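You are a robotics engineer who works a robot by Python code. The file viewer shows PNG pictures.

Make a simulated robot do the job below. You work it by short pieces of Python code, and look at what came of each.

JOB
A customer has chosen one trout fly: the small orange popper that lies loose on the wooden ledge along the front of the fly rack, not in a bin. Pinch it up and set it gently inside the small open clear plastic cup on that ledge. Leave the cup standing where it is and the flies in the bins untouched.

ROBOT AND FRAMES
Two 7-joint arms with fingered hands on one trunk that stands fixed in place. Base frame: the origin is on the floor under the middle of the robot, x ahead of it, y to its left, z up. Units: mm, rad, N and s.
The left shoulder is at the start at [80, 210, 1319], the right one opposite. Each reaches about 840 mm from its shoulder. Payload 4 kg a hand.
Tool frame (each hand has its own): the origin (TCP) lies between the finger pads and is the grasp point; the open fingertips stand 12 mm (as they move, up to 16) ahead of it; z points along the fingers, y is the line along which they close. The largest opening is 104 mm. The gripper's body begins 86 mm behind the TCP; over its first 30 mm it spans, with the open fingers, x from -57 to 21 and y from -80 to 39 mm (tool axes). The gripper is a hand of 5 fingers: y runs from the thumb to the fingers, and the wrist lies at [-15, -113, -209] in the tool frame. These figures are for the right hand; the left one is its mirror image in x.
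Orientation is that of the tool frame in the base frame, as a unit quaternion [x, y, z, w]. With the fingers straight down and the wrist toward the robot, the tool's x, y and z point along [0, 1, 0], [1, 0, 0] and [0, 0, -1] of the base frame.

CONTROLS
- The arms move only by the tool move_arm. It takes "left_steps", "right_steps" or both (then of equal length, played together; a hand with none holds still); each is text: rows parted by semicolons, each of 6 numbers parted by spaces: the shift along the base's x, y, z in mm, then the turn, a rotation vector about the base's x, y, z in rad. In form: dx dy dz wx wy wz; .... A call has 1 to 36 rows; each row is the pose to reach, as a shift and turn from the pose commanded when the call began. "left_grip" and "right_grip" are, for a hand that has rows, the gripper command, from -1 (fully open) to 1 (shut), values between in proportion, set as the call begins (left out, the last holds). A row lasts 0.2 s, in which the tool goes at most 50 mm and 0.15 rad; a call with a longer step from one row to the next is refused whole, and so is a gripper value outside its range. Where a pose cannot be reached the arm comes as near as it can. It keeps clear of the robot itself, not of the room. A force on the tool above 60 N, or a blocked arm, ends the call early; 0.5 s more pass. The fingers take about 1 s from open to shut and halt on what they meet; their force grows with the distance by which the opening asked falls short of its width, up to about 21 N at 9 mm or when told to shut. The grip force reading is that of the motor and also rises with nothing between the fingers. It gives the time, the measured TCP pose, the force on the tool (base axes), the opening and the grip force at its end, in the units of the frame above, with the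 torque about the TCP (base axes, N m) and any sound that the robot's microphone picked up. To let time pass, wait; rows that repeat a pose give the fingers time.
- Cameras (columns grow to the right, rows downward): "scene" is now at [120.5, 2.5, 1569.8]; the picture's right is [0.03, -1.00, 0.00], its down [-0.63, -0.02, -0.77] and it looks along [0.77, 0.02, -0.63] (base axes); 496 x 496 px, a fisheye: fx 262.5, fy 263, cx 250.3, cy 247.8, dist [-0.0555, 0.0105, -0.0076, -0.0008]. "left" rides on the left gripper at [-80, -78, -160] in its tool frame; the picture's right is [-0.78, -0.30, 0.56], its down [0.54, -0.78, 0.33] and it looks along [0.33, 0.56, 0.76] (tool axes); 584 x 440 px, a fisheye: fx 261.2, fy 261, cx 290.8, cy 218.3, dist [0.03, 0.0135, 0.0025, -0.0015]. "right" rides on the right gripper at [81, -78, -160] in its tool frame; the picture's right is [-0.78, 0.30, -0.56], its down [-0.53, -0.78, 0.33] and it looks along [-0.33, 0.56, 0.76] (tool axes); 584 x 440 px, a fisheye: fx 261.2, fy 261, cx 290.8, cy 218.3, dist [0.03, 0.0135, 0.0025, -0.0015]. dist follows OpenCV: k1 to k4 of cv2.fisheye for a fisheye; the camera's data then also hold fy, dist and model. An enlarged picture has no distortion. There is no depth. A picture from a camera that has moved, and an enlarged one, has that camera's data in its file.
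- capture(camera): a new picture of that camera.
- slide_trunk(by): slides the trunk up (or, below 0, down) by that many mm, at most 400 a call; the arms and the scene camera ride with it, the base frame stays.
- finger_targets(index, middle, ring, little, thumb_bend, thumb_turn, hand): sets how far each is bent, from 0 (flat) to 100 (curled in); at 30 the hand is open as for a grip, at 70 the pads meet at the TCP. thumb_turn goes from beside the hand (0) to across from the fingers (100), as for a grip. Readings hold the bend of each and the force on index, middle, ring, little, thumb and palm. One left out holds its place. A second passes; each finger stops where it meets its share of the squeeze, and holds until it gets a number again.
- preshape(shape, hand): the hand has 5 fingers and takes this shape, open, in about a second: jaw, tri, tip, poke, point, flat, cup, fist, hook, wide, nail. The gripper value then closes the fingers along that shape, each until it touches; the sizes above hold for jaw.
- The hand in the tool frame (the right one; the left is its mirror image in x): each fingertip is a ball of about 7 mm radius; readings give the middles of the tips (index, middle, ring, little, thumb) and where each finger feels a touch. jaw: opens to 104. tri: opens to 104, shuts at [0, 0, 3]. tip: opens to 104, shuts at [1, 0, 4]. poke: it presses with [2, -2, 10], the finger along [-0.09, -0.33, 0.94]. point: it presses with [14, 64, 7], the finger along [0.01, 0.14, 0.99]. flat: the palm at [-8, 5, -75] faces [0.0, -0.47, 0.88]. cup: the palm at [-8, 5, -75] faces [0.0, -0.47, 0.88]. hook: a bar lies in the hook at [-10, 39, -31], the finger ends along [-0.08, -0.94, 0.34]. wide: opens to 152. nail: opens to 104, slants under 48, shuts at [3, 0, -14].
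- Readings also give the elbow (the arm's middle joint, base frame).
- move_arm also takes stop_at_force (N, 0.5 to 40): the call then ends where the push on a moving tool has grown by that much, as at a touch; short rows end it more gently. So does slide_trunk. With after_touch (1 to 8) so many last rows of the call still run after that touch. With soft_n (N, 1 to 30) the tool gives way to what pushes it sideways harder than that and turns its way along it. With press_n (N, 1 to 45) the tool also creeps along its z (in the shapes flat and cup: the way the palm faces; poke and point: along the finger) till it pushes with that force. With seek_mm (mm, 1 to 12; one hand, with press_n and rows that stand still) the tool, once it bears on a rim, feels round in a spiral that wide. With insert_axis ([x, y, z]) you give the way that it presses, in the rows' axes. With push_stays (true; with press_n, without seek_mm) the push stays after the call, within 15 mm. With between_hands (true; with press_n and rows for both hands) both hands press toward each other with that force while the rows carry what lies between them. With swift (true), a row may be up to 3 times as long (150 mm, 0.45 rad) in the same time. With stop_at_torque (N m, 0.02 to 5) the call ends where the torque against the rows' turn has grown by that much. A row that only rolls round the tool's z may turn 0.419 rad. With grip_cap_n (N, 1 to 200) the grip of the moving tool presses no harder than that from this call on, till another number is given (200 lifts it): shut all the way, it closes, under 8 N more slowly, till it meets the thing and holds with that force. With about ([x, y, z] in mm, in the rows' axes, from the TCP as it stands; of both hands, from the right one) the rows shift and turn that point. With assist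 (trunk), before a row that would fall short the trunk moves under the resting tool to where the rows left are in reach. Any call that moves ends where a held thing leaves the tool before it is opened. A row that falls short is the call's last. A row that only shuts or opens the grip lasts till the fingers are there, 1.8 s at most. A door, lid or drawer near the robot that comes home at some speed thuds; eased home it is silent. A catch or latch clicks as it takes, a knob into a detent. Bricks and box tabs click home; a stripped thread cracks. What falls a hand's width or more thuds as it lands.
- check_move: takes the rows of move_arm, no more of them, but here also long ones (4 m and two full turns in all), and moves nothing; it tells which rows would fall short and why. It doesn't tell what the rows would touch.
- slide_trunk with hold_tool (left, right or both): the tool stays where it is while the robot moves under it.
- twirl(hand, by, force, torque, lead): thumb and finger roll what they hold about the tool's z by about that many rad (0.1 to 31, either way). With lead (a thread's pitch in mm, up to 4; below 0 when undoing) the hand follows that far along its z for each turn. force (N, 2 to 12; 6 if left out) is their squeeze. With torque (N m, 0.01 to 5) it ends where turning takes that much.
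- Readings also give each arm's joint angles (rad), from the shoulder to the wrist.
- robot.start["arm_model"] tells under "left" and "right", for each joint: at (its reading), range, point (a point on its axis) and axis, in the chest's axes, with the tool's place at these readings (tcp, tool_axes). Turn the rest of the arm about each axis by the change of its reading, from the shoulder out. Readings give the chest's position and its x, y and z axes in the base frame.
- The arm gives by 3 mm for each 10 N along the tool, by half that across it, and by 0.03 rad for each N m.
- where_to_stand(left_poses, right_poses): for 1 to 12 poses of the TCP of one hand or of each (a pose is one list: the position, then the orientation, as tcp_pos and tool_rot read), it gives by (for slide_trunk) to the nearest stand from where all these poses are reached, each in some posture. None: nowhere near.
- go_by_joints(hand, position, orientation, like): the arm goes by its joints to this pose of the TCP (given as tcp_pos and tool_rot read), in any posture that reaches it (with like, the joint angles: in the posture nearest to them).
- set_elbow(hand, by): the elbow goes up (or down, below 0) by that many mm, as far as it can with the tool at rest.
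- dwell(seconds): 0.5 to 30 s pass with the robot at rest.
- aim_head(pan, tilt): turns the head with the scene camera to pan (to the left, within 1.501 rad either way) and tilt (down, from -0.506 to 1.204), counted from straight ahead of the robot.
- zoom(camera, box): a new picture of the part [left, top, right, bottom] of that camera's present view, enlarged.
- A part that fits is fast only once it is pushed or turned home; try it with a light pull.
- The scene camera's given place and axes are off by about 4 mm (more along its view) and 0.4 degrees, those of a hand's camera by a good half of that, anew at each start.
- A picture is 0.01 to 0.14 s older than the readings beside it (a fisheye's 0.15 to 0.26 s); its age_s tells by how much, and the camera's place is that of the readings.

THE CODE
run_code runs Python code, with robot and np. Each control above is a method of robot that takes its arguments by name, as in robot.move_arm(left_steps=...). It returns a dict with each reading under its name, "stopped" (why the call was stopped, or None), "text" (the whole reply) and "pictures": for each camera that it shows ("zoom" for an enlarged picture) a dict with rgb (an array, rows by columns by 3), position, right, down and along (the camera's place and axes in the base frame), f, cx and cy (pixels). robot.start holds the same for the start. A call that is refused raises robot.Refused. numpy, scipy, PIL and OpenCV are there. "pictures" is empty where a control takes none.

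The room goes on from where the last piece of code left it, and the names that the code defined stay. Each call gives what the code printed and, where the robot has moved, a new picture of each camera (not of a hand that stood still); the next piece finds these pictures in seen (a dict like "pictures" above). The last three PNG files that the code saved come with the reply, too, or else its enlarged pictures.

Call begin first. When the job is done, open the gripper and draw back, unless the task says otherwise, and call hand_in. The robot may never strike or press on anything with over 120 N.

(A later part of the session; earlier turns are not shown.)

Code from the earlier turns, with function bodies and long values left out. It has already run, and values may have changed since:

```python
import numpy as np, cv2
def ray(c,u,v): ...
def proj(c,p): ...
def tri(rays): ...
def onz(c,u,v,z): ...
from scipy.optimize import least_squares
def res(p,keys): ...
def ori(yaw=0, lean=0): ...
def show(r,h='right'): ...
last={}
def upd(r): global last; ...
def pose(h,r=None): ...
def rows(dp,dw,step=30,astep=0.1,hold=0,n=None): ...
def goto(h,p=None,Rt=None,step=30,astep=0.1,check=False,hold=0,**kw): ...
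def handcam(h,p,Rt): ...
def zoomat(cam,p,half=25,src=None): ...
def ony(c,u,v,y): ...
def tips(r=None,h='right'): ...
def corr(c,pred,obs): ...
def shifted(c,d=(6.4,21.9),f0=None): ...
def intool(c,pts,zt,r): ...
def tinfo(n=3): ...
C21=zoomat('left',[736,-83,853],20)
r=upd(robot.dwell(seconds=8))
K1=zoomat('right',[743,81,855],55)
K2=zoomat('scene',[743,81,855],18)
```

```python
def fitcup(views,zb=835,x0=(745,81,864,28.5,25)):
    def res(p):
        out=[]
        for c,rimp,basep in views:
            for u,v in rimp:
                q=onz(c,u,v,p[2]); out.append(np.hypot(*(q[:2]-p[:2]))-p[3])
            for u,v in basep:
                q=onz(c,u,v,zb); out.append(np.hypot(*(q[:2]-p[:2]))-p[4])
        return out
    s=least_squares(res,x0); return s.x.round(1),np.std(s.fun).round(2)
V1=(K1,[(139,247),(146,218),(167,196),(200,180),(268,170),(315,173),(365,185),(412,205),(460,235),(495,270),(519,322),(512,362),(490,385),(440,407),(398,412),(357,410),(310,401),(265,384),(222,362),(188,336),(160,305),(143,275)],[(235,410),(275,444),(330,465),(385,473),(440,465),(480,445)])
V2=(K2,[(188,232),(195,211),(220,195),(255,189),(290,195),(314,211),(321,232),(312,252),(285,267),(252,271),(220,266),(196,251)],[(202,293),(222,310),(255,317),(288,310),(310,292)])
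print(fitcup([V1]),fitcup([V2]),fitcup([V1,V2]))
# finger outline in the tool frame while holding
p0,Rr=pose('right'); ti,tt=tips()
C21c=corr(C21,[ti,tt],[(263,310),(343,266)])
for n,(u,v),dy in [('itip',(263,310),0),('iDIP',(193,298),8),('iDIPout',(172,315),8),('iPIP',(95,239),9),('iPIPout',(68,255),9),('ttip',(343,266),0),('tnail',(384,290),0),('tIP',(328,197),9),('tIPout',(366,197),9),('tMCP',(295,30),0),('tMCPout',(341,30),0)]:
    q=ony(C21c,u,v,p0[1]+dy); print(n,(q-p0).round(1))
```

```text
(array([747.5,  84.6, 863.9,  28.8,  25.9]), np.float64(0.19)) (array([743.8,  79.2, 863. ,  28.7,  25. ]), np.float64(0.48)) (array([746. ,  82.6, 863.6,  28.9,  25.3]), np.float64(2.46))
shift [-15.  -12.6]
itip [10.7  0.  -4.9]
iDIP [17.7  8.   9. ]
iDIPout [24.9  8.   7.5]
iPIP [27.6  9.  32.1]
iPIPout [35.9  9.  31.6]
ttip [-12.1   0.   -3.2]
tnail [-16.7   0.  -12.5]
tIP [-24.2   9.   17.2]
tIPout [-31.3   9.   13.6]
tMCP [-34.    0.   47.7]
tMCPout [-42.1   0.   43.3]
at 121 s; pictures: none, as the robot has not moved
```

```python
cr=handcam('right',[746,83,865],ori(25,10)); print('right cam',cr['position'].round())
for p,yaw,lean in [([620,330,940],-50,20),([650,330,950],-55,25),([660,320,960],-60,30),([660,330,960],-50,35)]:
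    c=handcam('left',p,ori(yaw,lean))
    print(p,yaw,lean,c['position'].round(),proj(c,[746,83,850]).round(),proj(c,[775,95,864]).round(),proj(c,[720,70,864]).round())
    print(goto('left',p,ori(yaw,lean),check=True))
```

```text
right cam [ 617.  112. 1008.]
[620, 330, 940] -50 20 [ 477.  377. 1064.] [341. 153.] [321. 155.] [351. 138.]
every row is in reach
left fingertips at the last pose, as now bent (base frame): [[651.0, 283.0, 957.0], [665.0, 293.0, 956.0], [677.0, 304.0, 961.0], [683.0, 321.0, 977.0], [584.0, 372.0, 918.0]]
[650, 330, 950] -55 25 [ 505.  397. 1062.] [355. 171.] [335. 174.] [365. 156.]
every row is in reach
left fingertips at the last pose, as now bent (base frame): [[676.0, 282.0, 972.0], [690.0, 291.0, 971.0], [704.0, 301.0, 975.0], [710.0, 319.0, 991.0], [619.0, 373.0, 923.0]]
[660, 320, 960] -60 30 [ 517.  408. 1060.] [358. 196.] [338. 199.] [368. 180.]
every row is in reach
left fingertips at the last pose, as now bent (base frame): [[680.0, 272.0, 986.0], [696.0, 279.0, 986.0], [710.0, 289.0, 990.0], [717.0, 307.0, 1005.0], [635.0, 363.0, 929.0]]
[660, 330, 960] -50 35 [ 499.  398. 1047.] [390. 192.] [370. 194.] [401. 177.]
every row is in reach
left fingertips at the last pose, as now bent (base frame): [[687.0, 288.0, 991.0], [701.0, 298.0, 991.0], [713.0, 310.0, 994.0], [716.0, 330.0, 1008.0], [629.0, 366.0, 925.0]]
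at 121 s; pictures: scene
```

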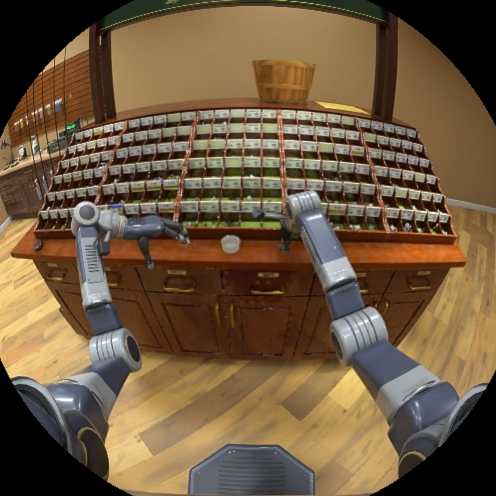

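```python
r=goto('left',[660,320,960],ori(-64,30),step=20,astep=0.06); print(r['stopped'],r['left_tcp_pos'],r['right_finger forces'])
r=goto('right',[733,-60,868],ori(5,2),step=4,astep=0.02,hold=1); print(r['stopped'],r['right_tcp_pos'],r['right_finger forces'])
if r['stopped'] is None:
    r=goto('right',[738,10,886],ori(24,10),step=4,astep=0.02,hold=1,stop_at_force=3); print(r['stopped']); tinfo(2); show(last)
K3=zoomat('right',[743,50,865],75)
K4=zoomat('left',[743,50,870],40)
```

```text
None [663.0, 322.2, 958.5] [1.4, 0.1, 0.1, 0.0, 1.5, 0.2]
stopped in row 3 (right hand): the held thing left the tool; the commanded pose is now the measured one [732.2, -79.0, 857.6] [0.1, 0.0, 0.0, 0.0, 0.0, 0.1]
at 124 s; pictures: scene, right, left, 252_zoom.png, 254_zoom.png
```

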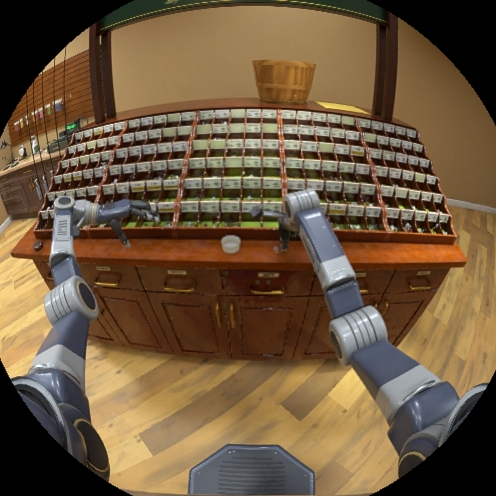

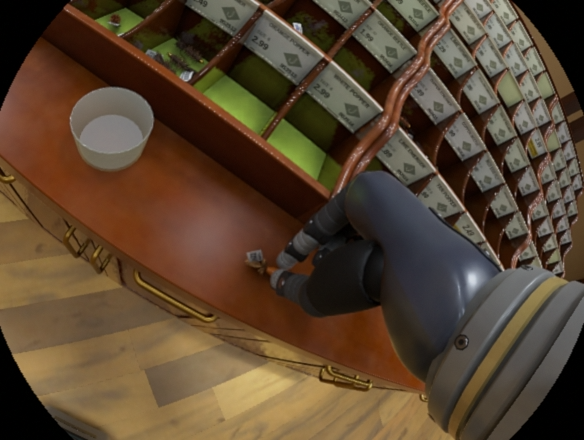

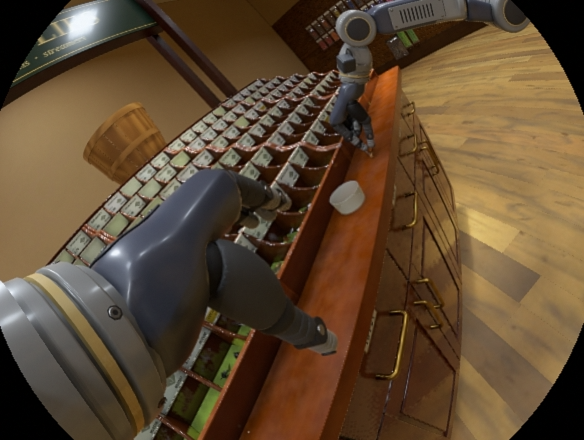

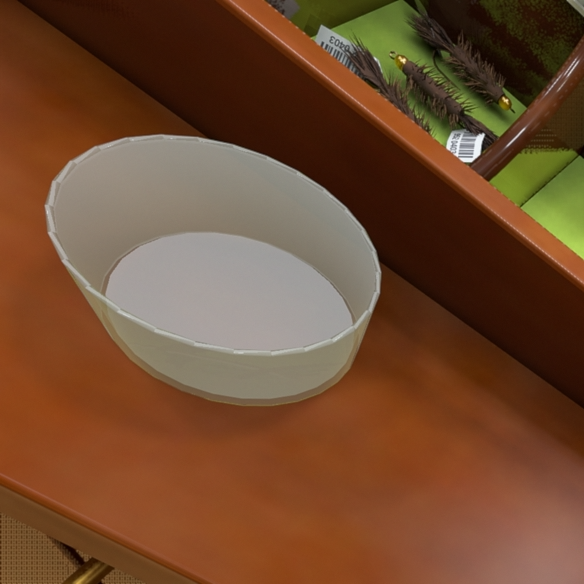

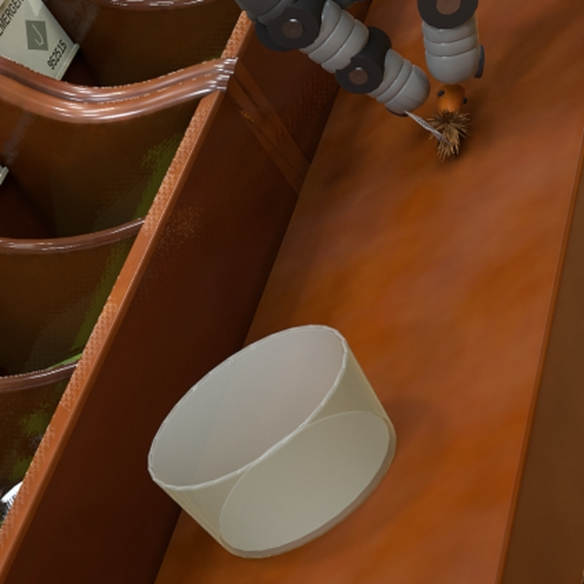

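```python
r=upd(robot.dwell(seconds=0.5)); show(r)
r=goto('right',[728,-84,885],ori(),step=8,stop_at_force=3)
r=goto('right',[688,-80,915],ori(),step=15,stop_at_force=3)
r=upd(robot.preshape(shape='tri',hand='right'))
r=upd(robot.move_arm(right_steps='0 0 0 0 0 0; 0 0 0 0 0 0',right_grip=0.8,grip_cap_n=3))
r=upd(robot.dwell(seconds=1.5)); show(r)
r=upd(robot.move_arm(right_steps='0 0 0 0 0 0; 0 0 0 0 0 0',right_grip=0.62))
r=upd(robot.dwell(seconds=1)); show(r)
p0,_=pose('right')
A23=zoomat('right',[731,-68,843],25)
C23=zoomat('left',p0+[0,0,25],32)
D23=zoomat('scene',[720,-75,875],20)
```

```text
stopped None clock 124.2
  tcp_pos [732.2, -79.0, 857.7]
  tool_rot [0.701, 0.713, 0.001, 0.002]
  force [0.5, 0.1, 0.8]
  torque [-0.02, 0.01, 0.01]
  gripper_width 0.1
  grasp_force 1.7
  bend [69.0, 95.0, 97.0, 98.0, 70.0, 100.0]
  finger forces [0.0, 0.1, 0.0, 0.0, 0.0, 0.1]
  fingertips [[2.0, 3.4, 4.0], [-8.4, -2.5, -49.8], [-24.8, -7.0, -57.5], [-37.6, -7.4, -63.6], [0.0, -6.8, 3.0]]
  joint angles [-0.119, 1.164, -0.258, 0.724, 0.07, -1.237, 0.281]
  elbow [347.3, -183.9, 963.9]
stopped None clock 133.2
  tcp_pos [688.8, -82.8, 915.2]
  tool_rot [0.707, 0.707, 0.0, 0.002]
  force [-0.9, -0.2, -0.3]
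  torque [-0.04, -0.01, 0.0]
  gripper_width 10.7
  grasp_force 0.0
  bend [66.0, 66.0, 95.0, 96.0, 66.0, 100.0]
  finger forces [0.0, 0.0, 0.0, 0.1, 0.0, 0.0]
  fingertips [[9.1, 11.7, 4.9], [-8.3, 12.2, 4.0], [-24.7, -7.2, -55.3], [-36.2, -9.2, -61.8], [-0.3, -12.5, 2.1]]
  joint angles [-0.101, 1.129, -0.257, 1.016, 0.056, -1.496, 0.302]
  elbow [342.1, -189.9, 950.4]
stopped None clock 135.0
  tcp_pos [688.8, -82.8, 915.2]
  tool_rot [0.707, 0.707, 0.0, 0.002]
  force [-0.4, -0.1, -0.6]
  torque [-0.01, -0.03, -0.02]
  gripper_width 20.2
  grasp_force 0.0
  bend [63.0, 62.0, 95.0, 96.0, 63.0, 100.0]
  finger forces [0.1, 0.0, 0.0, 0.1, 0.0, 0.0]
  fingertips [[9.5, 17.0, 4.4], [-8.5, 17.0, 3.7], [-24.7, -7.2, -55.3], [-36.2, -9.2, -61.8], [0.1, -18.1, 3.1]]
  joint angles [-0.101, 1.129, -0.257, 1.016, 0.056, -1.496, 0.302]
  elbow [342.1, -189.9, 950.4]
at 135 s; pictures: scene, right, 265_zoom.png, 267_zoom.png, 269_zoom.png
```

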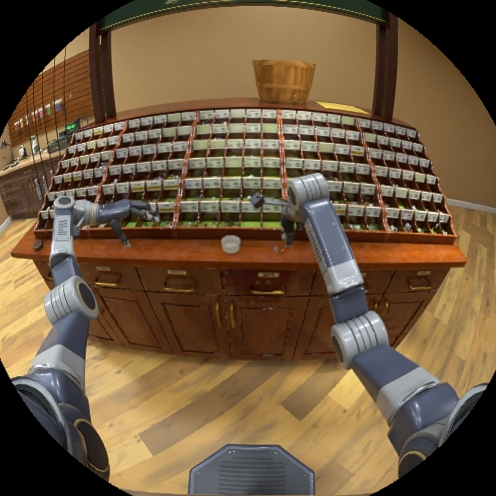

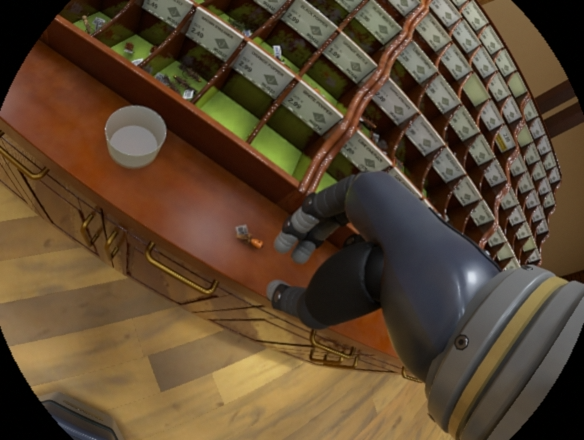

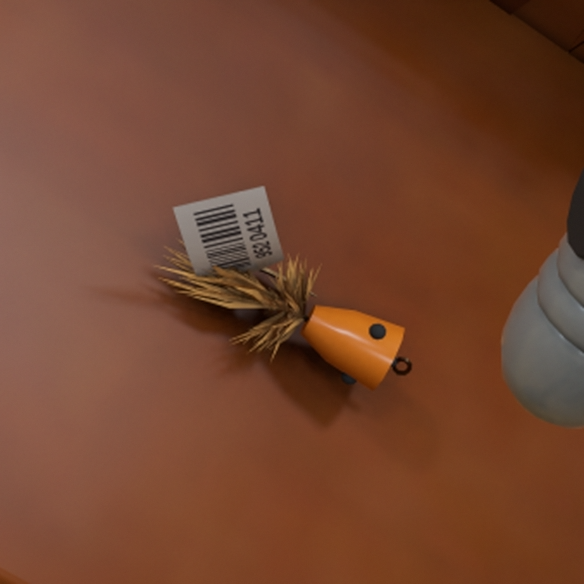

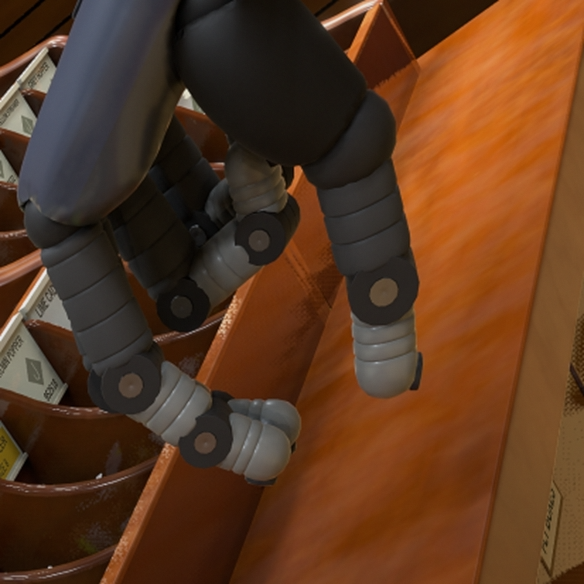

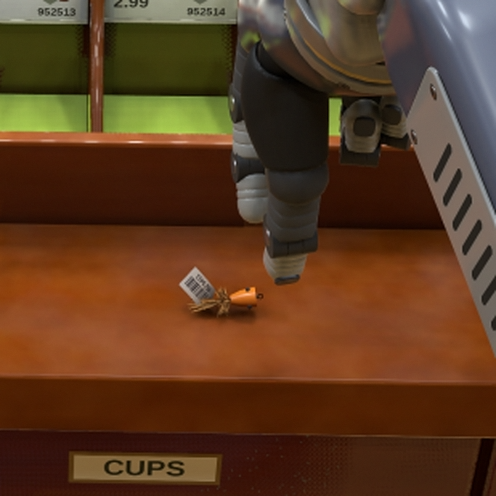

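```python
C24=zoomat('left',[731,-68,843],14)
ti,tt=tips()
D23c=corr(D23,[tt],[(285,264)])
A23c=shifted(A23)
for n,a,d in (('eye',(377,331),(247,288)),('ring',(401,366),(260,296)),('neck',(308,320),(230,299)),('tail',(160,272),(189,308)),('tag1',(264,186),(196,267)),('tag2',(173,207),(179,284))):
    p,e=tri([ray(A23c,*a),ray(D23c,*d)]); print(n,p.round(1),np.round(e,1),proj(C24,p).round())
```

```text
shift [ 4.  10.5]
eye [731.4 -76.4 849.6] [1.1 1.1] [283. 254.]
ring [731.3 -82.4 845.4] [1. 1.] [295. 255.]
neck [730.6 -69.6 844.2] [1. 1.] [293. 285.]
tail [726.9 -51.8 841.9] [1.3 1.3] [300. 325.]
tag1 [735.1 -54.3 857.7] [1.2 1.2] [236. 283.]
tag2 [728.9 -47.1 853.4] [1.2 1.2] [264. 301.]
at 135 s; pictures: 272_zoom.png
```

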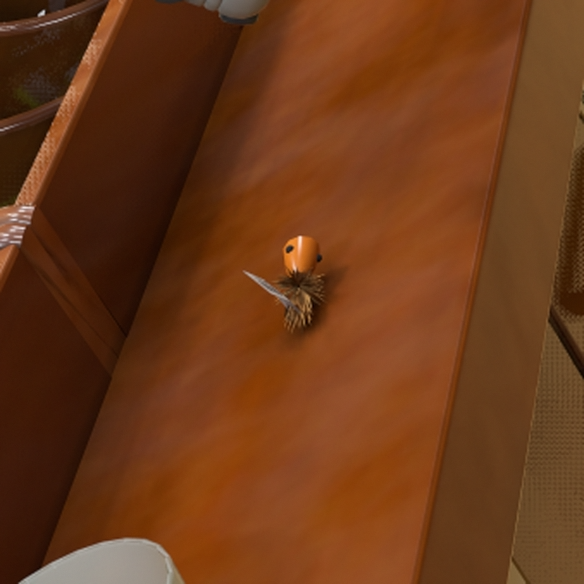

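```python
r=goto('right',[728,-67,885],ori(7,0),step=12,astep=0.04,stop_at_force=2,hold=2)
r=upd(robot.dwell(seconds=0.6))
r=goto('right',[731,-66.5,868],ori(7,0),step=4,stop_at_force=2,hold=2)
r=upd(robot.dwell(seconds=0.6)); show(r)
A25=zoomat('right',[730,-66,850],38)
C25=zoomat('left',[734,-66,860],22)
D25=zoomat('scene',[730,-66,855],12)
ti,tt=tips(); print(proj(A25,ti),proj(A25,tt))
```

```text
stopped None clock 140.2
  tcp_pos [731.2, -65.4, 869.2]
  tool_rot [0.662, 0.749, -0.001, 0.001]
  force [-0.1, 0.3, 0.1]
  torque [-0.01, 0.03, 0.01]
  gripper_width 20.2
  grasp_force 0.0
  bend [63.0, 62.0, 95.0, 96.0, 63.0, 100.0]
  finger forces [0.0, 0.0, 0.0, 0.1, 0.0, 0.0]
  fingertips [[9.5, 17.0, 4.4], [-8.5, 17.0, 3.7], [-24.7, -7.2, -55.3], [-36.2, -9.2, -61.8], [0.1, -18.1, 3.1]]
  joint angles [-0.129, 1.194, -0.243, 0.707, 0.129, -1.244, 0.166]
  elbow [349.7, -178.3, 970.0]
[348.1686157   61.75525495] [314.14705112 404.28876264]
at 140 s; pictures: scene, right, 278_zoom.png, 280_zoom.png, 282_zoom.png
```

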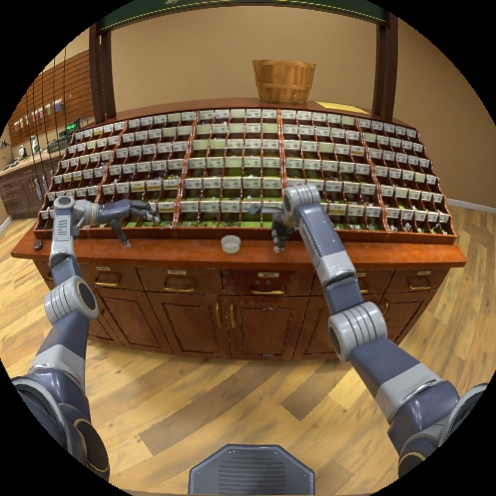

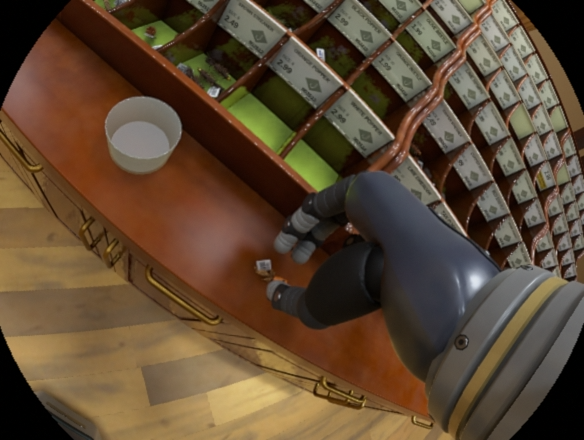

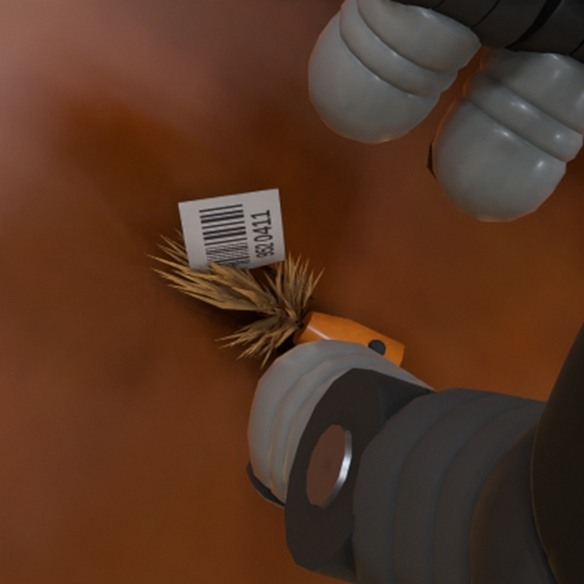

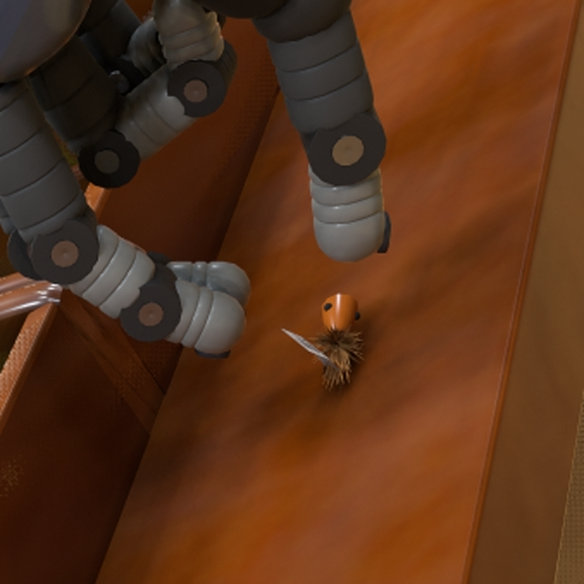

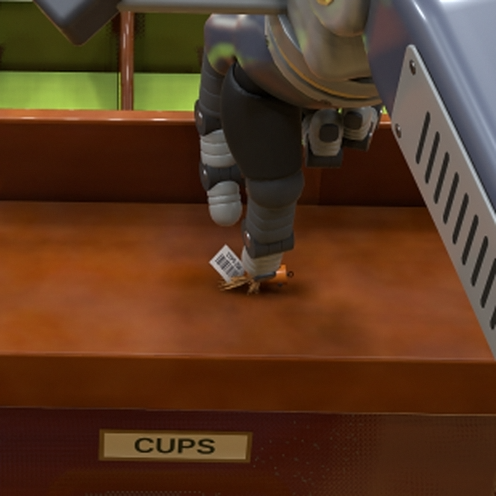

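```python
A25c=corr(A25,[ti,tt],[(372,79),(324,417)])
C25c=corr(C25,[ti,tt],[(210,322),(348,228)])
D25c=corr(D25,[ti,tt],[(226,209),(264,259)])
p0,Rr=pose('right')
for n,a,c,d in (('eye',(377,347),(327,307),None),('tag1',(277,188),(283,329),(226,245)),('tail',(153,260),(338,388),(219,288)),('neck',(300,328),(341,332),None)):
    rs=[ray(A25c,*a),ray(C25c,*c)]+([ray(D25c,*d)] if d else [])
    p,e=tri(rs); print(n,p.round(1),np.round(e,1),'tool',Rr.inv().apply(p-p0).round(1))
```

```text
shift [16.8 15. ]
shift [ -3.1 -15.2]
shift [8.1 4.9]
eye [731.8 -77.8 845.5] [0.3 0.3] tool [-12.3  -0.9  23.7]
tag1 [733.9 -54.  855.9] [0.7 0.8 0.4] tool [11.   4.1 13.3]
tail [728.7 -51.9 836.5] [0.7 0.5 0.4] tool [13.8 -0.9 32.6]
neck [729.5 -70.1 841.4] [0.7 0.7] tool [-4.3 -2.3 27.8]
at 140 s; pictures: none, as the robot has not moved
```

```python
def tinfo3(n=3):
    T={0:[],1:[],4:[]}
    for i in range(n):
        r=upd(robot.dwell(seconds=0.5)); t=r.get('right_touch') or [None]*5
        for k in T:
            if t[k] is not None: T[k].append(t[k])
    print('tcp',r['right_tcp_pos'],'w',r['right_gripper_width'],'ff',r['right_finger forces'],'F',r.get('right_mean force'))
    for k in T:
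        tp=np.array(r['right_fingertips'][k])
        print('  ',k,'tip',tp.tolist(),*(('contact',np.mean(T[k],0).round(1).tolist(),'normal',(np.mean(T[k],0)-tp).round(1).tolist()) if T[k] else ('no touch',)))
r=goto('right',[730.7,-66.2,850],ori(7,0),step=2.5,stop_at_force=2,hold=2); print(r['stopped'])
r=upd(robot.move_arm(right_steps='; '.join(['0 0 0 0 0 0']*6),press_n=1.5))
tinfo3(1)
A26=zoomat('right',[730,-66,842],38)
D26=zoomat('scene',[730,-66,850],12)
C26=zoomat('left',[734,-66,853],20)
```

```text
None
tcp [731.6, -66.9, 848.1] w 20.4 ff [0.0, 0.0, 0.0, 0.0, 0.5, 0.0] F [-0.27, -0.06, 0.37]
   0 tip [9.5, 17.0, 4.4] no touch
   1 tip [-8.5, 17.0, 3.7] no touch
   4 tip [0.1, -18.1, 3.1] contact [4.0, -20.5, 11.8] normal [3.9, -2.4, 8.7]
at 144 s; pictures: scene, right, 288_zoom.png, 290_zoom.png, 292_zoom.png
```

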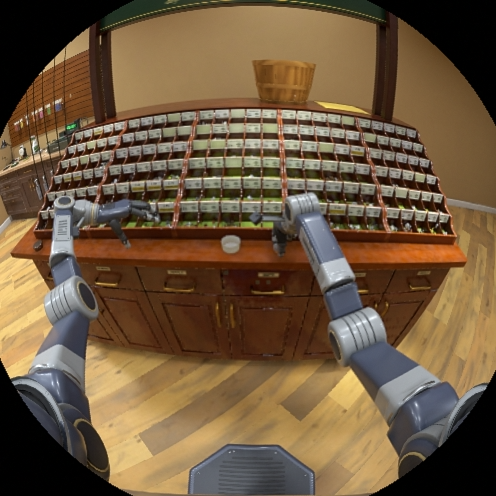

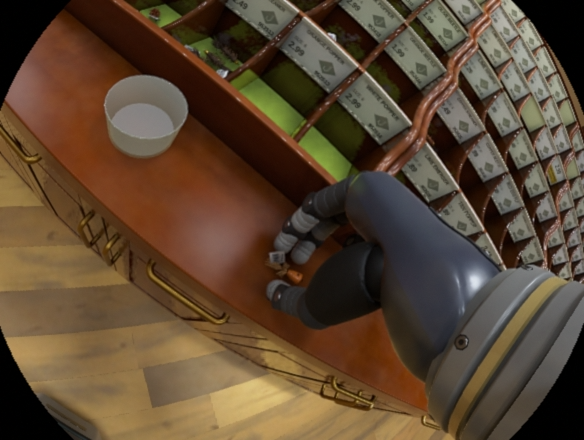

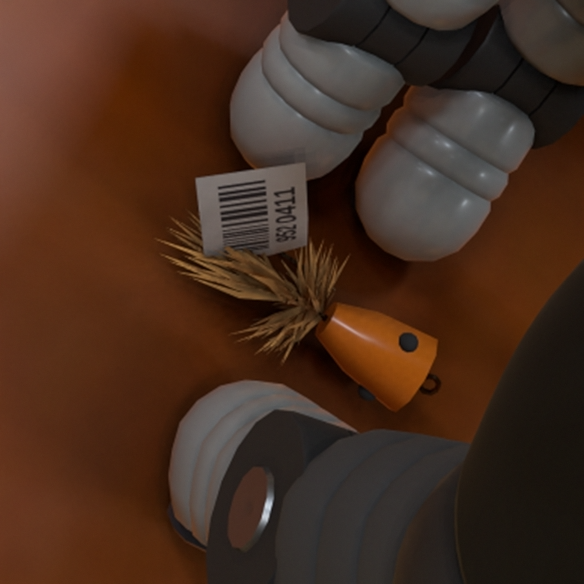

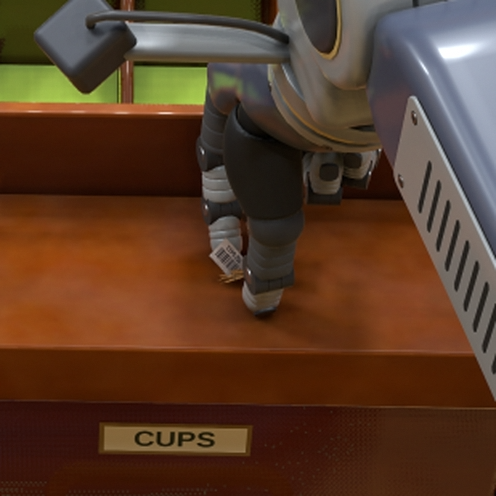

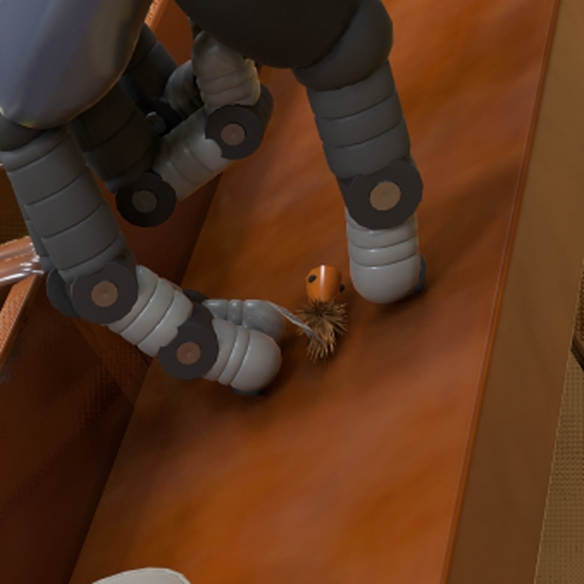

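```python
r=upd(robot.move_arm(right_steps='; '.join(['0 0 0 0 0 0']*14),right_grip=1,grip_cap_n=3,press_n=2.5)); print(r['stopped'])
tinfo3()
A27=zoomat('right',[730,-66,842],38)
C27=zoomat('left',[734,-66,853],20)
```

```text
None
tcp [731.6, -66.9, 848.6] w 3.2 ff [1.6, 3.2, 0.0, 0.0, 5.4, 0.0] F [-0.4, 0.31, 2.12]
   0 tip [8.4, 10.3, 4.2] contact [7.2, 5.0, 3.9] normal [-1.2, -5.3, -0.3]
   1 tip [-8.5, 9.2, 4.1] contact [-7.1, 4.0, 6.2] normal [1.4, -5.2, 2.1]
   4 tip [-0.2, -11.5, 4.1] contact [0.2, -7.8, 6.0] normal [0.4, 3.7, 1.9]
at 150 s; pictures: scene, right, 299_zoom.png, 301_zoom.png
```

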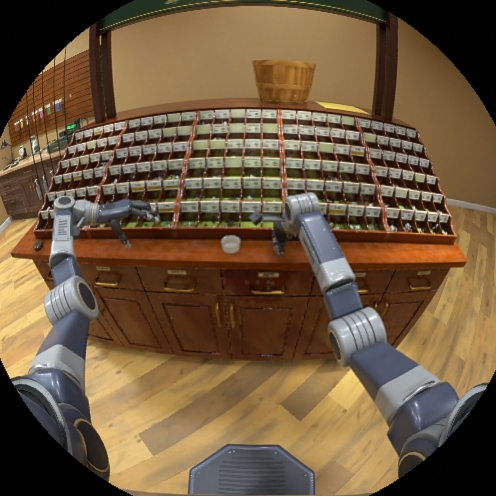

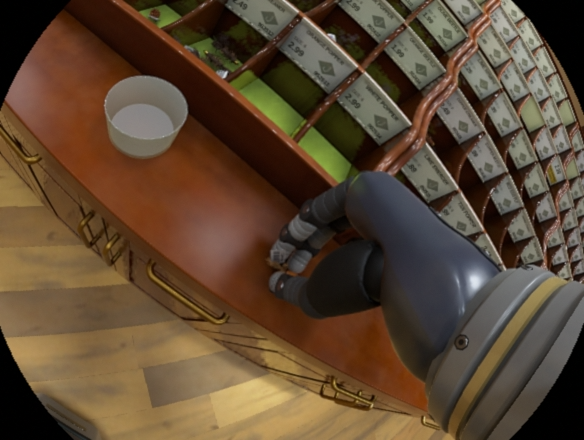

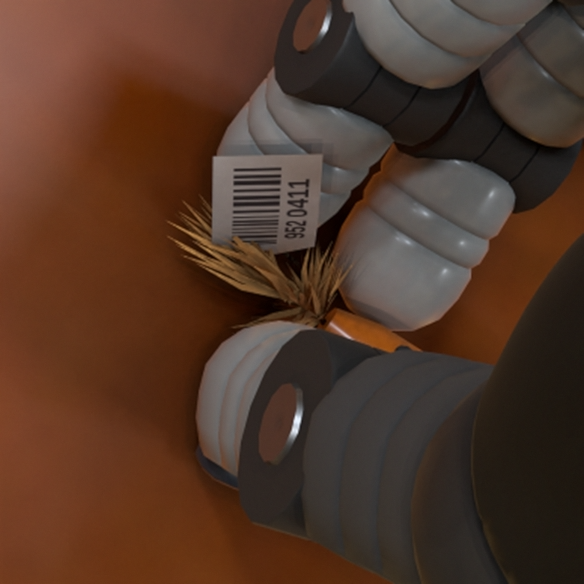

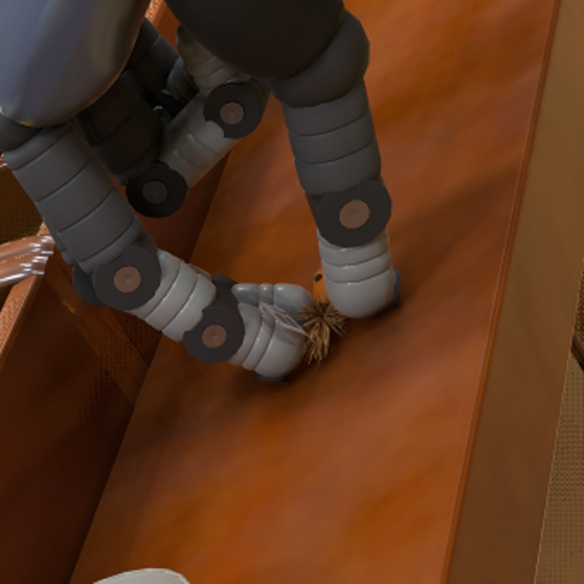

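```python
r=upd(robot.move_arm(right_steps='; '.join('0 0 %.1f 0 0 0'%z for z in (0.5,1,1.5,2,3,4,5,6,7,7,7)))); print(r['stopped'])
tinfo3(3)
A28=zoomat('right',[730,-66,849],38)
if r['stopped'] is None:
    r=upd(robot.move_arm(right_steps='0 4 0 0 0 0.02; 0 8 0 0 0 0.04; 0 14 0 0 0 0.04; 0 8 0 0 0 0.02; 0 0 0 0 0 0; 0 8 1 0 0 0; 0 0 0 0 0 0; 0 0 0 0 0 0')); print(r['stopped'])
    tinfo3(3)
A29=zoomat('right',[730,-66,849],38)
C29=zoomat('left',[734,-66,856],20)
```

```text
None
tcp [731.0, -66.4, 853.5] w 2.7 ff [1.3, 2.6, 0.1, 0.0, 3.9, 0.1] F [-0.1, 0.33, -0.06]
   0 tip [8.4, 10.3, 4.2] contact [7.1, 5.4, 5.1] normal [-1.3, -4.9, 0.9]
   1 tip [-9.4, 7.5, 4.3] contact [-7.2, 4.0, 5.5] normal [2.2, -3.5, 1.2]
   4 tip [-0.2, -11.5, 4.1] contact [-1.5, -6.0, 3.5] normal [-1.3, 5.5, -0.6]
None
tcp [728.8, -66.7, 853.5] w 2.7 ff [1.3, 2.5, 0.0, 0.1, 3.8, 0.0] F [0.36, -0.39, -0.09]
   0 tip [8.4, 10.3, 4.2] contact [6.8, 5.1, 5.1] normal [-1.6, -5.2, 0.9]
   1 tip [-9.5, 8.7, 3.3] contact [-6.9, 3.8, 5.2] normal [2.6, -4.9, 1.9]
   4 tip [-0.2, -11.5, 4.1] contact [-1.0, -5.7, 4.3] normal [-0.8, 5.8, 0.2]
at 157 s; pictures: scene, right, 308_zoom.png, 314_zoom.png, 316_zoom.png
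```

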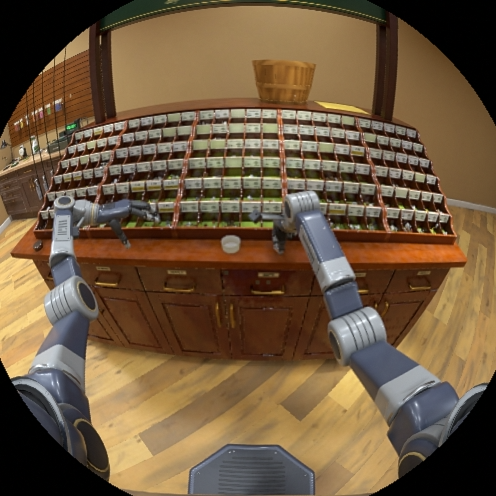

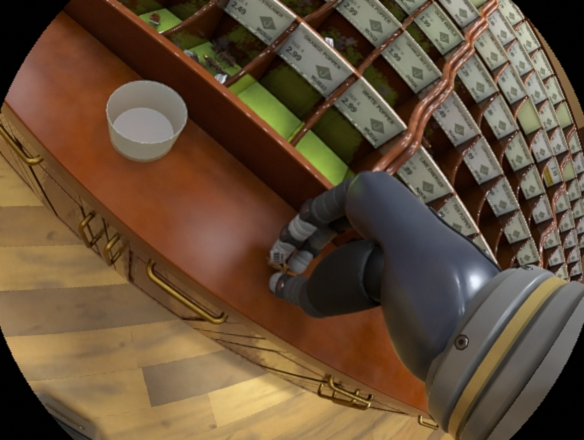

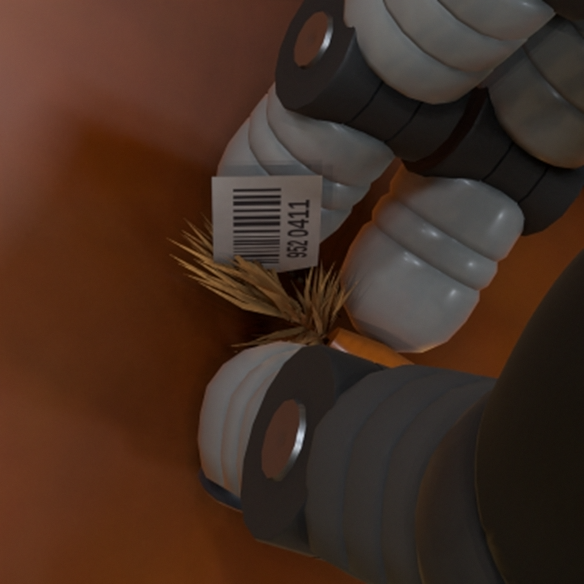

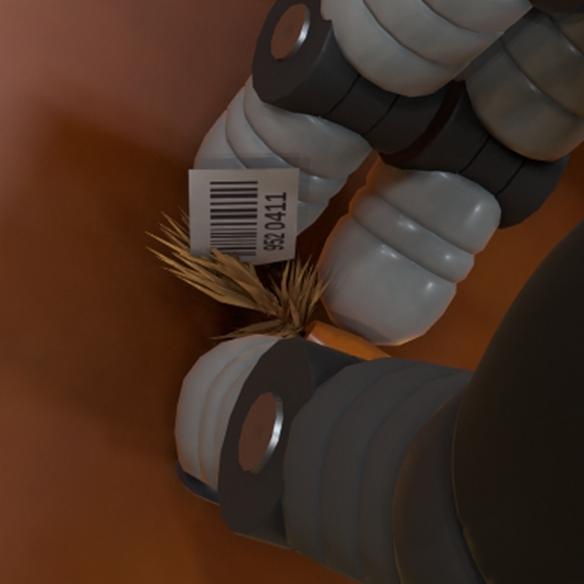

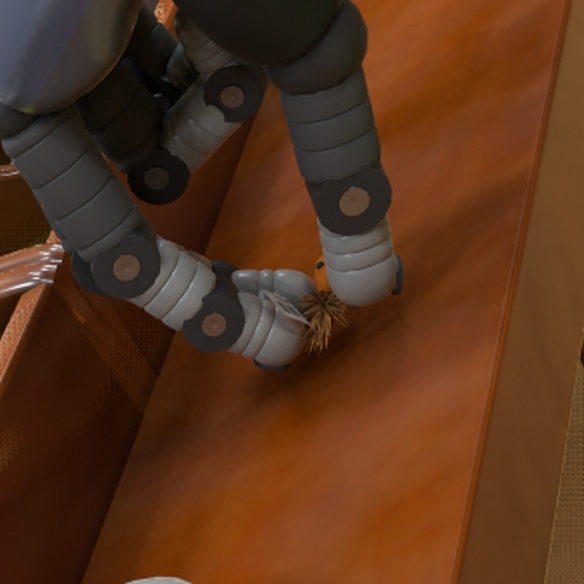

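```python
r=goto('right',[733,-25,866],ori(20,8),step=3,astep=0.02,hold=1); print(r['stopped'],r['right_tcp_pos'],r['right_finger forces'])
if r['stopped'] is None:
    r=goto('right',[738,10,890],ori(25,10),step=3,astep=0.02,hold=1,stop_at_force=3); print(r['stopped']); tinfo3(2); show(last)
K3=zoomat('right',[743,50,865],75)
K4=zoomat('left',[743,50,870],40)
```

```text
None [735.8, -24.9, 866.9] [1.8, 2.6, 0.0, 0.0, 4.2, 0.0]
None
tcp [736.4, 9.5, 888.4] w 3.9 ff [1.7, 2.6, 0.0, 0.0, 4.1, 0.0] F [-0.27, -0.45, 0.01]
   0 tip [8.4, 10.3, 4.2] contact [7.2, 4.9, 3.8] normal [-1.2, -5.4, -0.5]
   1 tip [-7.9, 9.5, 4.9] contact [-6.2, 4.0, 4.7] normal [1.8, -5.6, -0.2]
   4 tip [0.5, -11.9, 4.2] contact [0.0, -6.1, 3.9] normal [-0.5, 5.8, -0.3]
stopped None clock 165.2
  tcp_pos [736.4, 9.5, 888.4]
  tool_rot [0.535, 0.841, 0.073, 0.05]
  force [0.0, -0.4, 0.0]
  torque [0.03, -0.01, -0.04]
  gripper_width 3.9
  grasp_force 3.0
  bend [67.0, 69.0, 99.0, 100.0, 69.0, 100.0]
  finger forces [1.7, 2.6, 0.0, 0.0, 4.1, 0.0]
  fingertips [[8.4, 10.3, 4.2], [-7.9, 9.5, 4.9], [-24.6, -6.3, -60.3], [-36.1, -7.8, -66.6], [0.5, -11.9, 4.2]]
  joint angles [-0.185, 1.162, -0.223, 0.756, 0.286, -1.077, -0.099]
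  elbow [343.1, -163.6, 962.0]
at 165 s; pictures: scene, right, 323_zoom.png, 325_zoom.png
```

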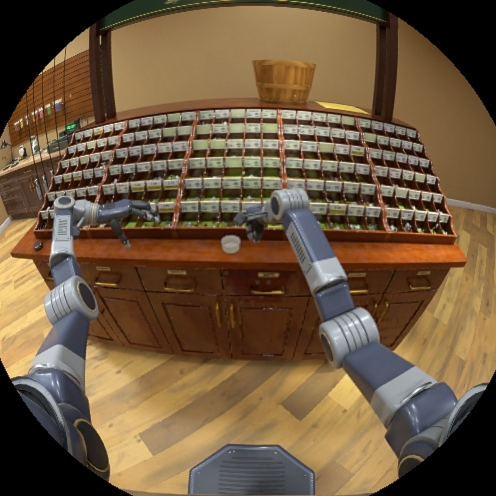

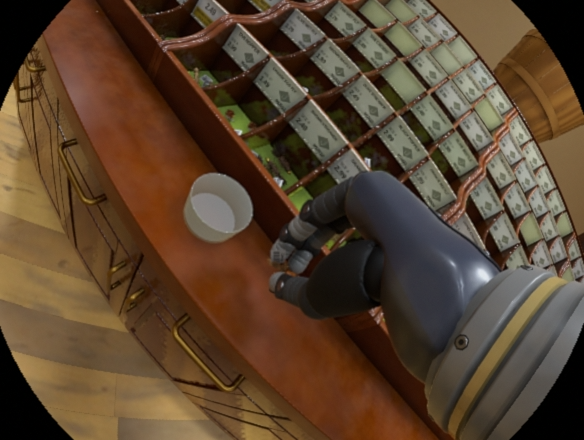

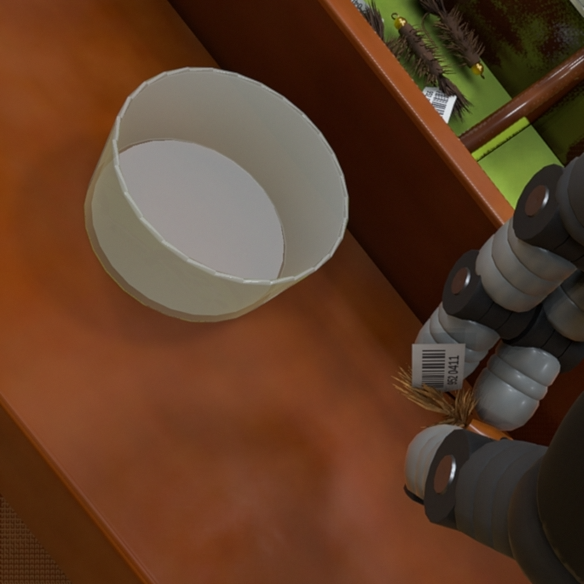

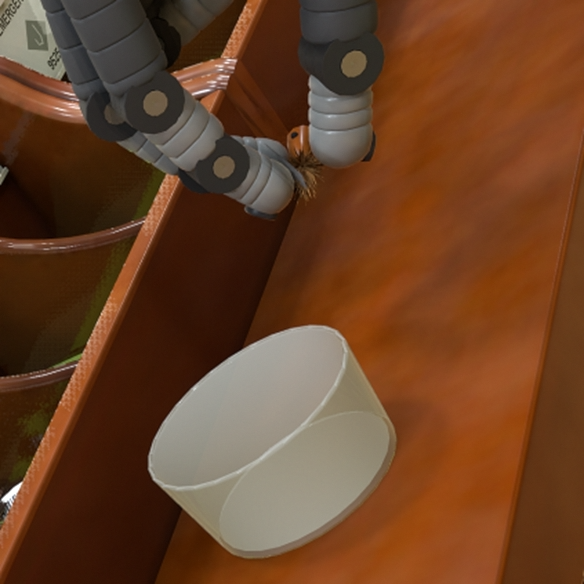

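```python
ti,tt=tips()
K3c=shifted(K3,(10,19)); print(proj(K3c,ti),proj(K3c,tt))
K4c=corr(K4,[ti,tt],[(264,185),(339,137)])
V3=(K3c,[(116,160),(118,122),(133,92),(160,73),(190,68),(225,72),(262,86),(295,108),(324,140),(343,178),(348,215),(338,245),(316,268),(275,283),(245,281),(215,272),(175,251),(145,222),(124,188)],[(85,210),(92,245),(115,282),(150,308),(195,322),(235,318),(265,303)])
V4=(K4c,[(148,466),(157,433),(185,397),(225,363),(270,337),(315,325),(340,333),(346,355),(335,388),(305,423),(265,454),(220,478),(180,488),(156,482)],[(225,548),(255,559),(300,546),(345,519),(380,485),(397,445)])
print(fitcup([V3]),fitcup([V4]),fitcup([V3,V4]))
r=goto('right',[744,82,890],ori(25,10),step=3,astep=0.02,hold=2,stop_at_force=2); print(r['stopped']); tinfo3(2); show(last)
K5=zoomat('right',[746,83,862],65)
K6=zoomat('left',[746,83,870],32)
K7=zoomat('scene',[746,83,865],18)
```

```text
[446.2047889  354.47543858] [441.82320246 465.18032131]
shift [ -3.8 -14. ]
(array([748.4,  83.9, 863.2,  28.9,  26.3]), np.float64(0.2)) (array([746.9,  86.1, 862.9,  28.2,  25.9]), np.float64(0.43)) (array([748.7,  84.4, 861.9,  28.8,  27.1]), np.float64(0.76))
None
tcp [743.6, 82.5, 890.2] w 3.0 ff [1.6, 2.4, 0.0, 0.0, 3.9, 0.1] F [0.12, 0.06, 0.11]
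   0 tip [8.4, 10.3, 4.2] contact [7.2, 5.0, 4.2] normal [-1.2, -5.4, 0.0]
   1 tip [-8.3, 7.8, 4.0] contact [-6.4, 4.2, 4.9] normal [1.9, -3.6, 0.9]
   4 tip [0.0, -12.1, 3.2] contact [-0.4, -5.4, 3.8] normal [-0.4, 6.7, 0.6]
stopped None clock 171.9
  tcp_pos [743.6, 82.5, 890.2]
  tool_rot [0.535, 0.84, 0.074, 0.047]
  force [-0.6, 0.0, -0.2]
  torque [0.01, 0.01, 0.04]
  gripper_width 3.0
  grasp_force 2.9
  bend [68.0, 69.0, 99.0, 100.0, 69.0, 100.0]
  finger forces [1.6, 2.4, 0.0, 0.0, 3.9, 0.1]
  fingertips [[8.4, 10.3, 4.2], [-8.3, 7.8, 4.0], [-24.6, -6.3, -60.3], [-36.1, -7.8, -66.6], [0.0, -12.1, 3.2]]
  joint angles [-0.328, 1.307, -0.243, 0.471, 0.237, -0.939, 0.002]
  elbow [349.7, -122.2, 1001.8]
at 172 s; pictures: scene, right, 331_zoom.png, 333_zoom.png, 335_zoom.png
```

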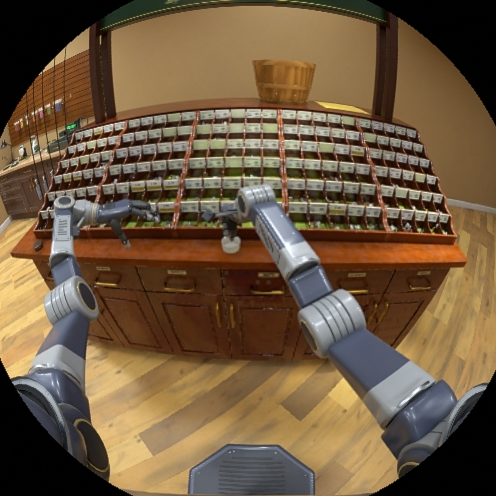

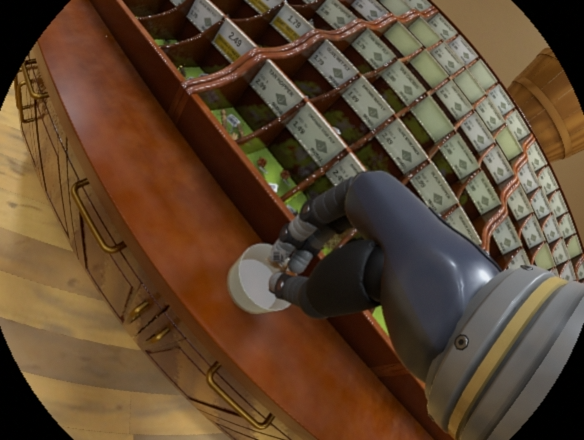

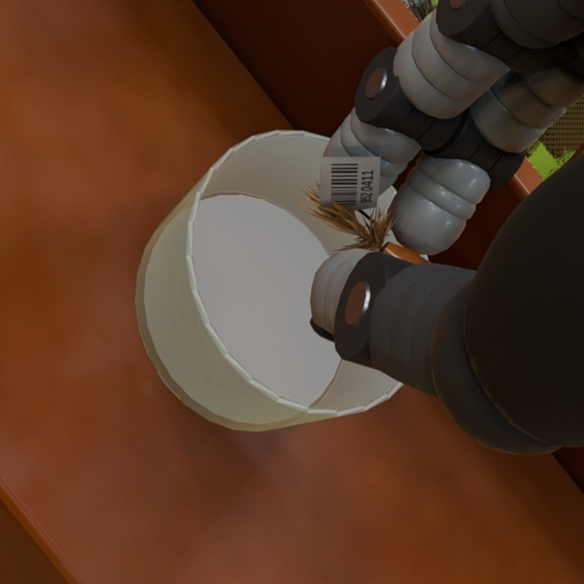

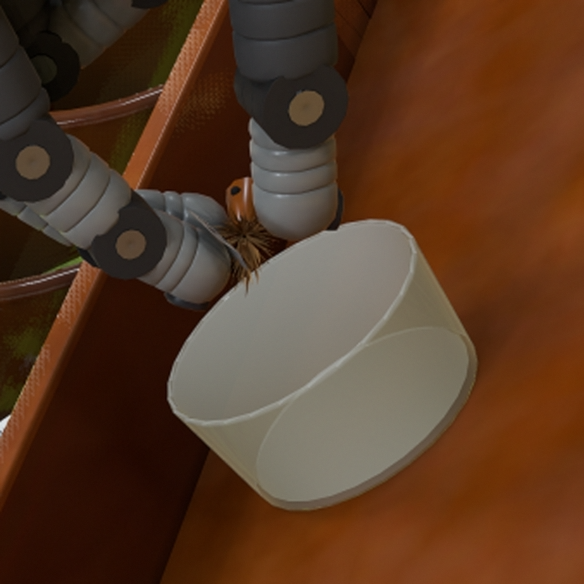

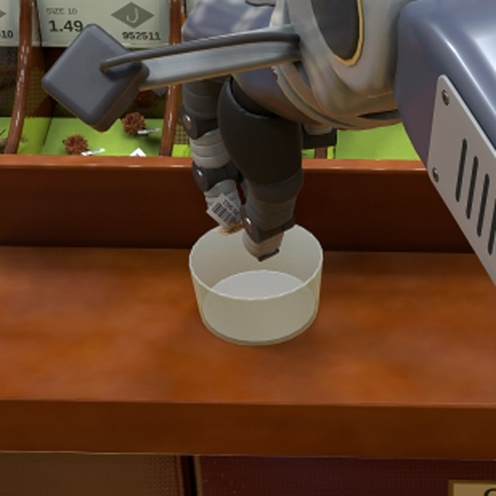

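```python
ti,tt=tips(); p0,Rr=pose('right')
tm=p0+Rr.apply(last['right_fingertips'][1])
K5c=corr(K5,[tm,tt],[(428,218),(350,292)])
K6c=corr(K6,[ti,tt],[(197,268),(296,200)])
K7c=corr(K7,[tt],[(263,240)])
V5=(K5c,[(190,235),(197,195),(215,163),(248,140),(280,131),(315,136),(192,280),(205,320),(235,363),(270,395),(308,412),(340,413),(365,406),(400,386)],[(137,290),(146,338),(170,385),(205,417),(250,431),(290,424)])
V6=(K6c,[(168,392),(178,357),(205,318),(340,226),(375,221),(405,229),(415,255),(403,290),(375,332),(335,366),(290,398),(245,418),(200,423),(176,413)],[(275,505),(310,511),(360,495),(410,465),(455,420),(478,372)])
V7=(K7c,[(190,258),(198,239),(310,235),(323,258),(315,279),(290,294),(255,299),(220,294),(198,279)],[(205,323),(225,339),(258,345),(290,339),(312,321)])
for V in ([V5],[V6],[V7],[V5,V6]): print(fitcup(V))
for n,a,b in (('iDIP',(376,82),(130,243)),('tIP',(358,303),(305,108))):
    p,e=tri([ray(K5c,*a),ray(K6c,*b)]); print(n,Rr.inv().apply(p-p0).round(1),np.round(e,1))
def ontoolx(c,u,v,x):
    o,d=ray(c,u,v); o=Rr.inv().apply(o-p0); d=Rr.inv().apply(d); return (o+d*(x-o[0])/d[0]).round(1)
print('iPIP',ontoolx(K6c,33,161,18),'iDIP',ontoolx(K6c,130,243,16),'tIP',ontoolx(K6c,305,108,8),'tIPout',ontoolx(K6c,349,108,8),'iDIPout',ontoolx(K6c,104,270,16))
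```

```text
shift [4.4 0.1]
shift [-1.5 -8.5]
shift [7.7 8.2]
(array([748.5,  82.1, 862. ,  29.1,  26.8]), np.float64(0.2))
(array([748.1,  83.3, 863.3,  28.7,  25.8]), np.float64(0.22))
(array([749.5,  82.9, 862.9,  28.6,  25.2]), np.float64(0.5))
(array([748.4,  82.3, 862.8,  28.9,  26.6]), np.float64(0.37))
iDIP [ 17.1  18.3 -10.7] [0. 0.]
tIP [  8.6 -20.9 -16.2] [0.3 0.3]
iPIP [ 18.   26.9 -34.3] iDIP [ 16.   18.4 -10.3] tIP [  8.  -20.6 -16.1] tIPout [  8.  -27.8 -12.2] iDIPout [16.  25.1 -7.6]
at 172 s; pictures: none, as the robot has not moved
```

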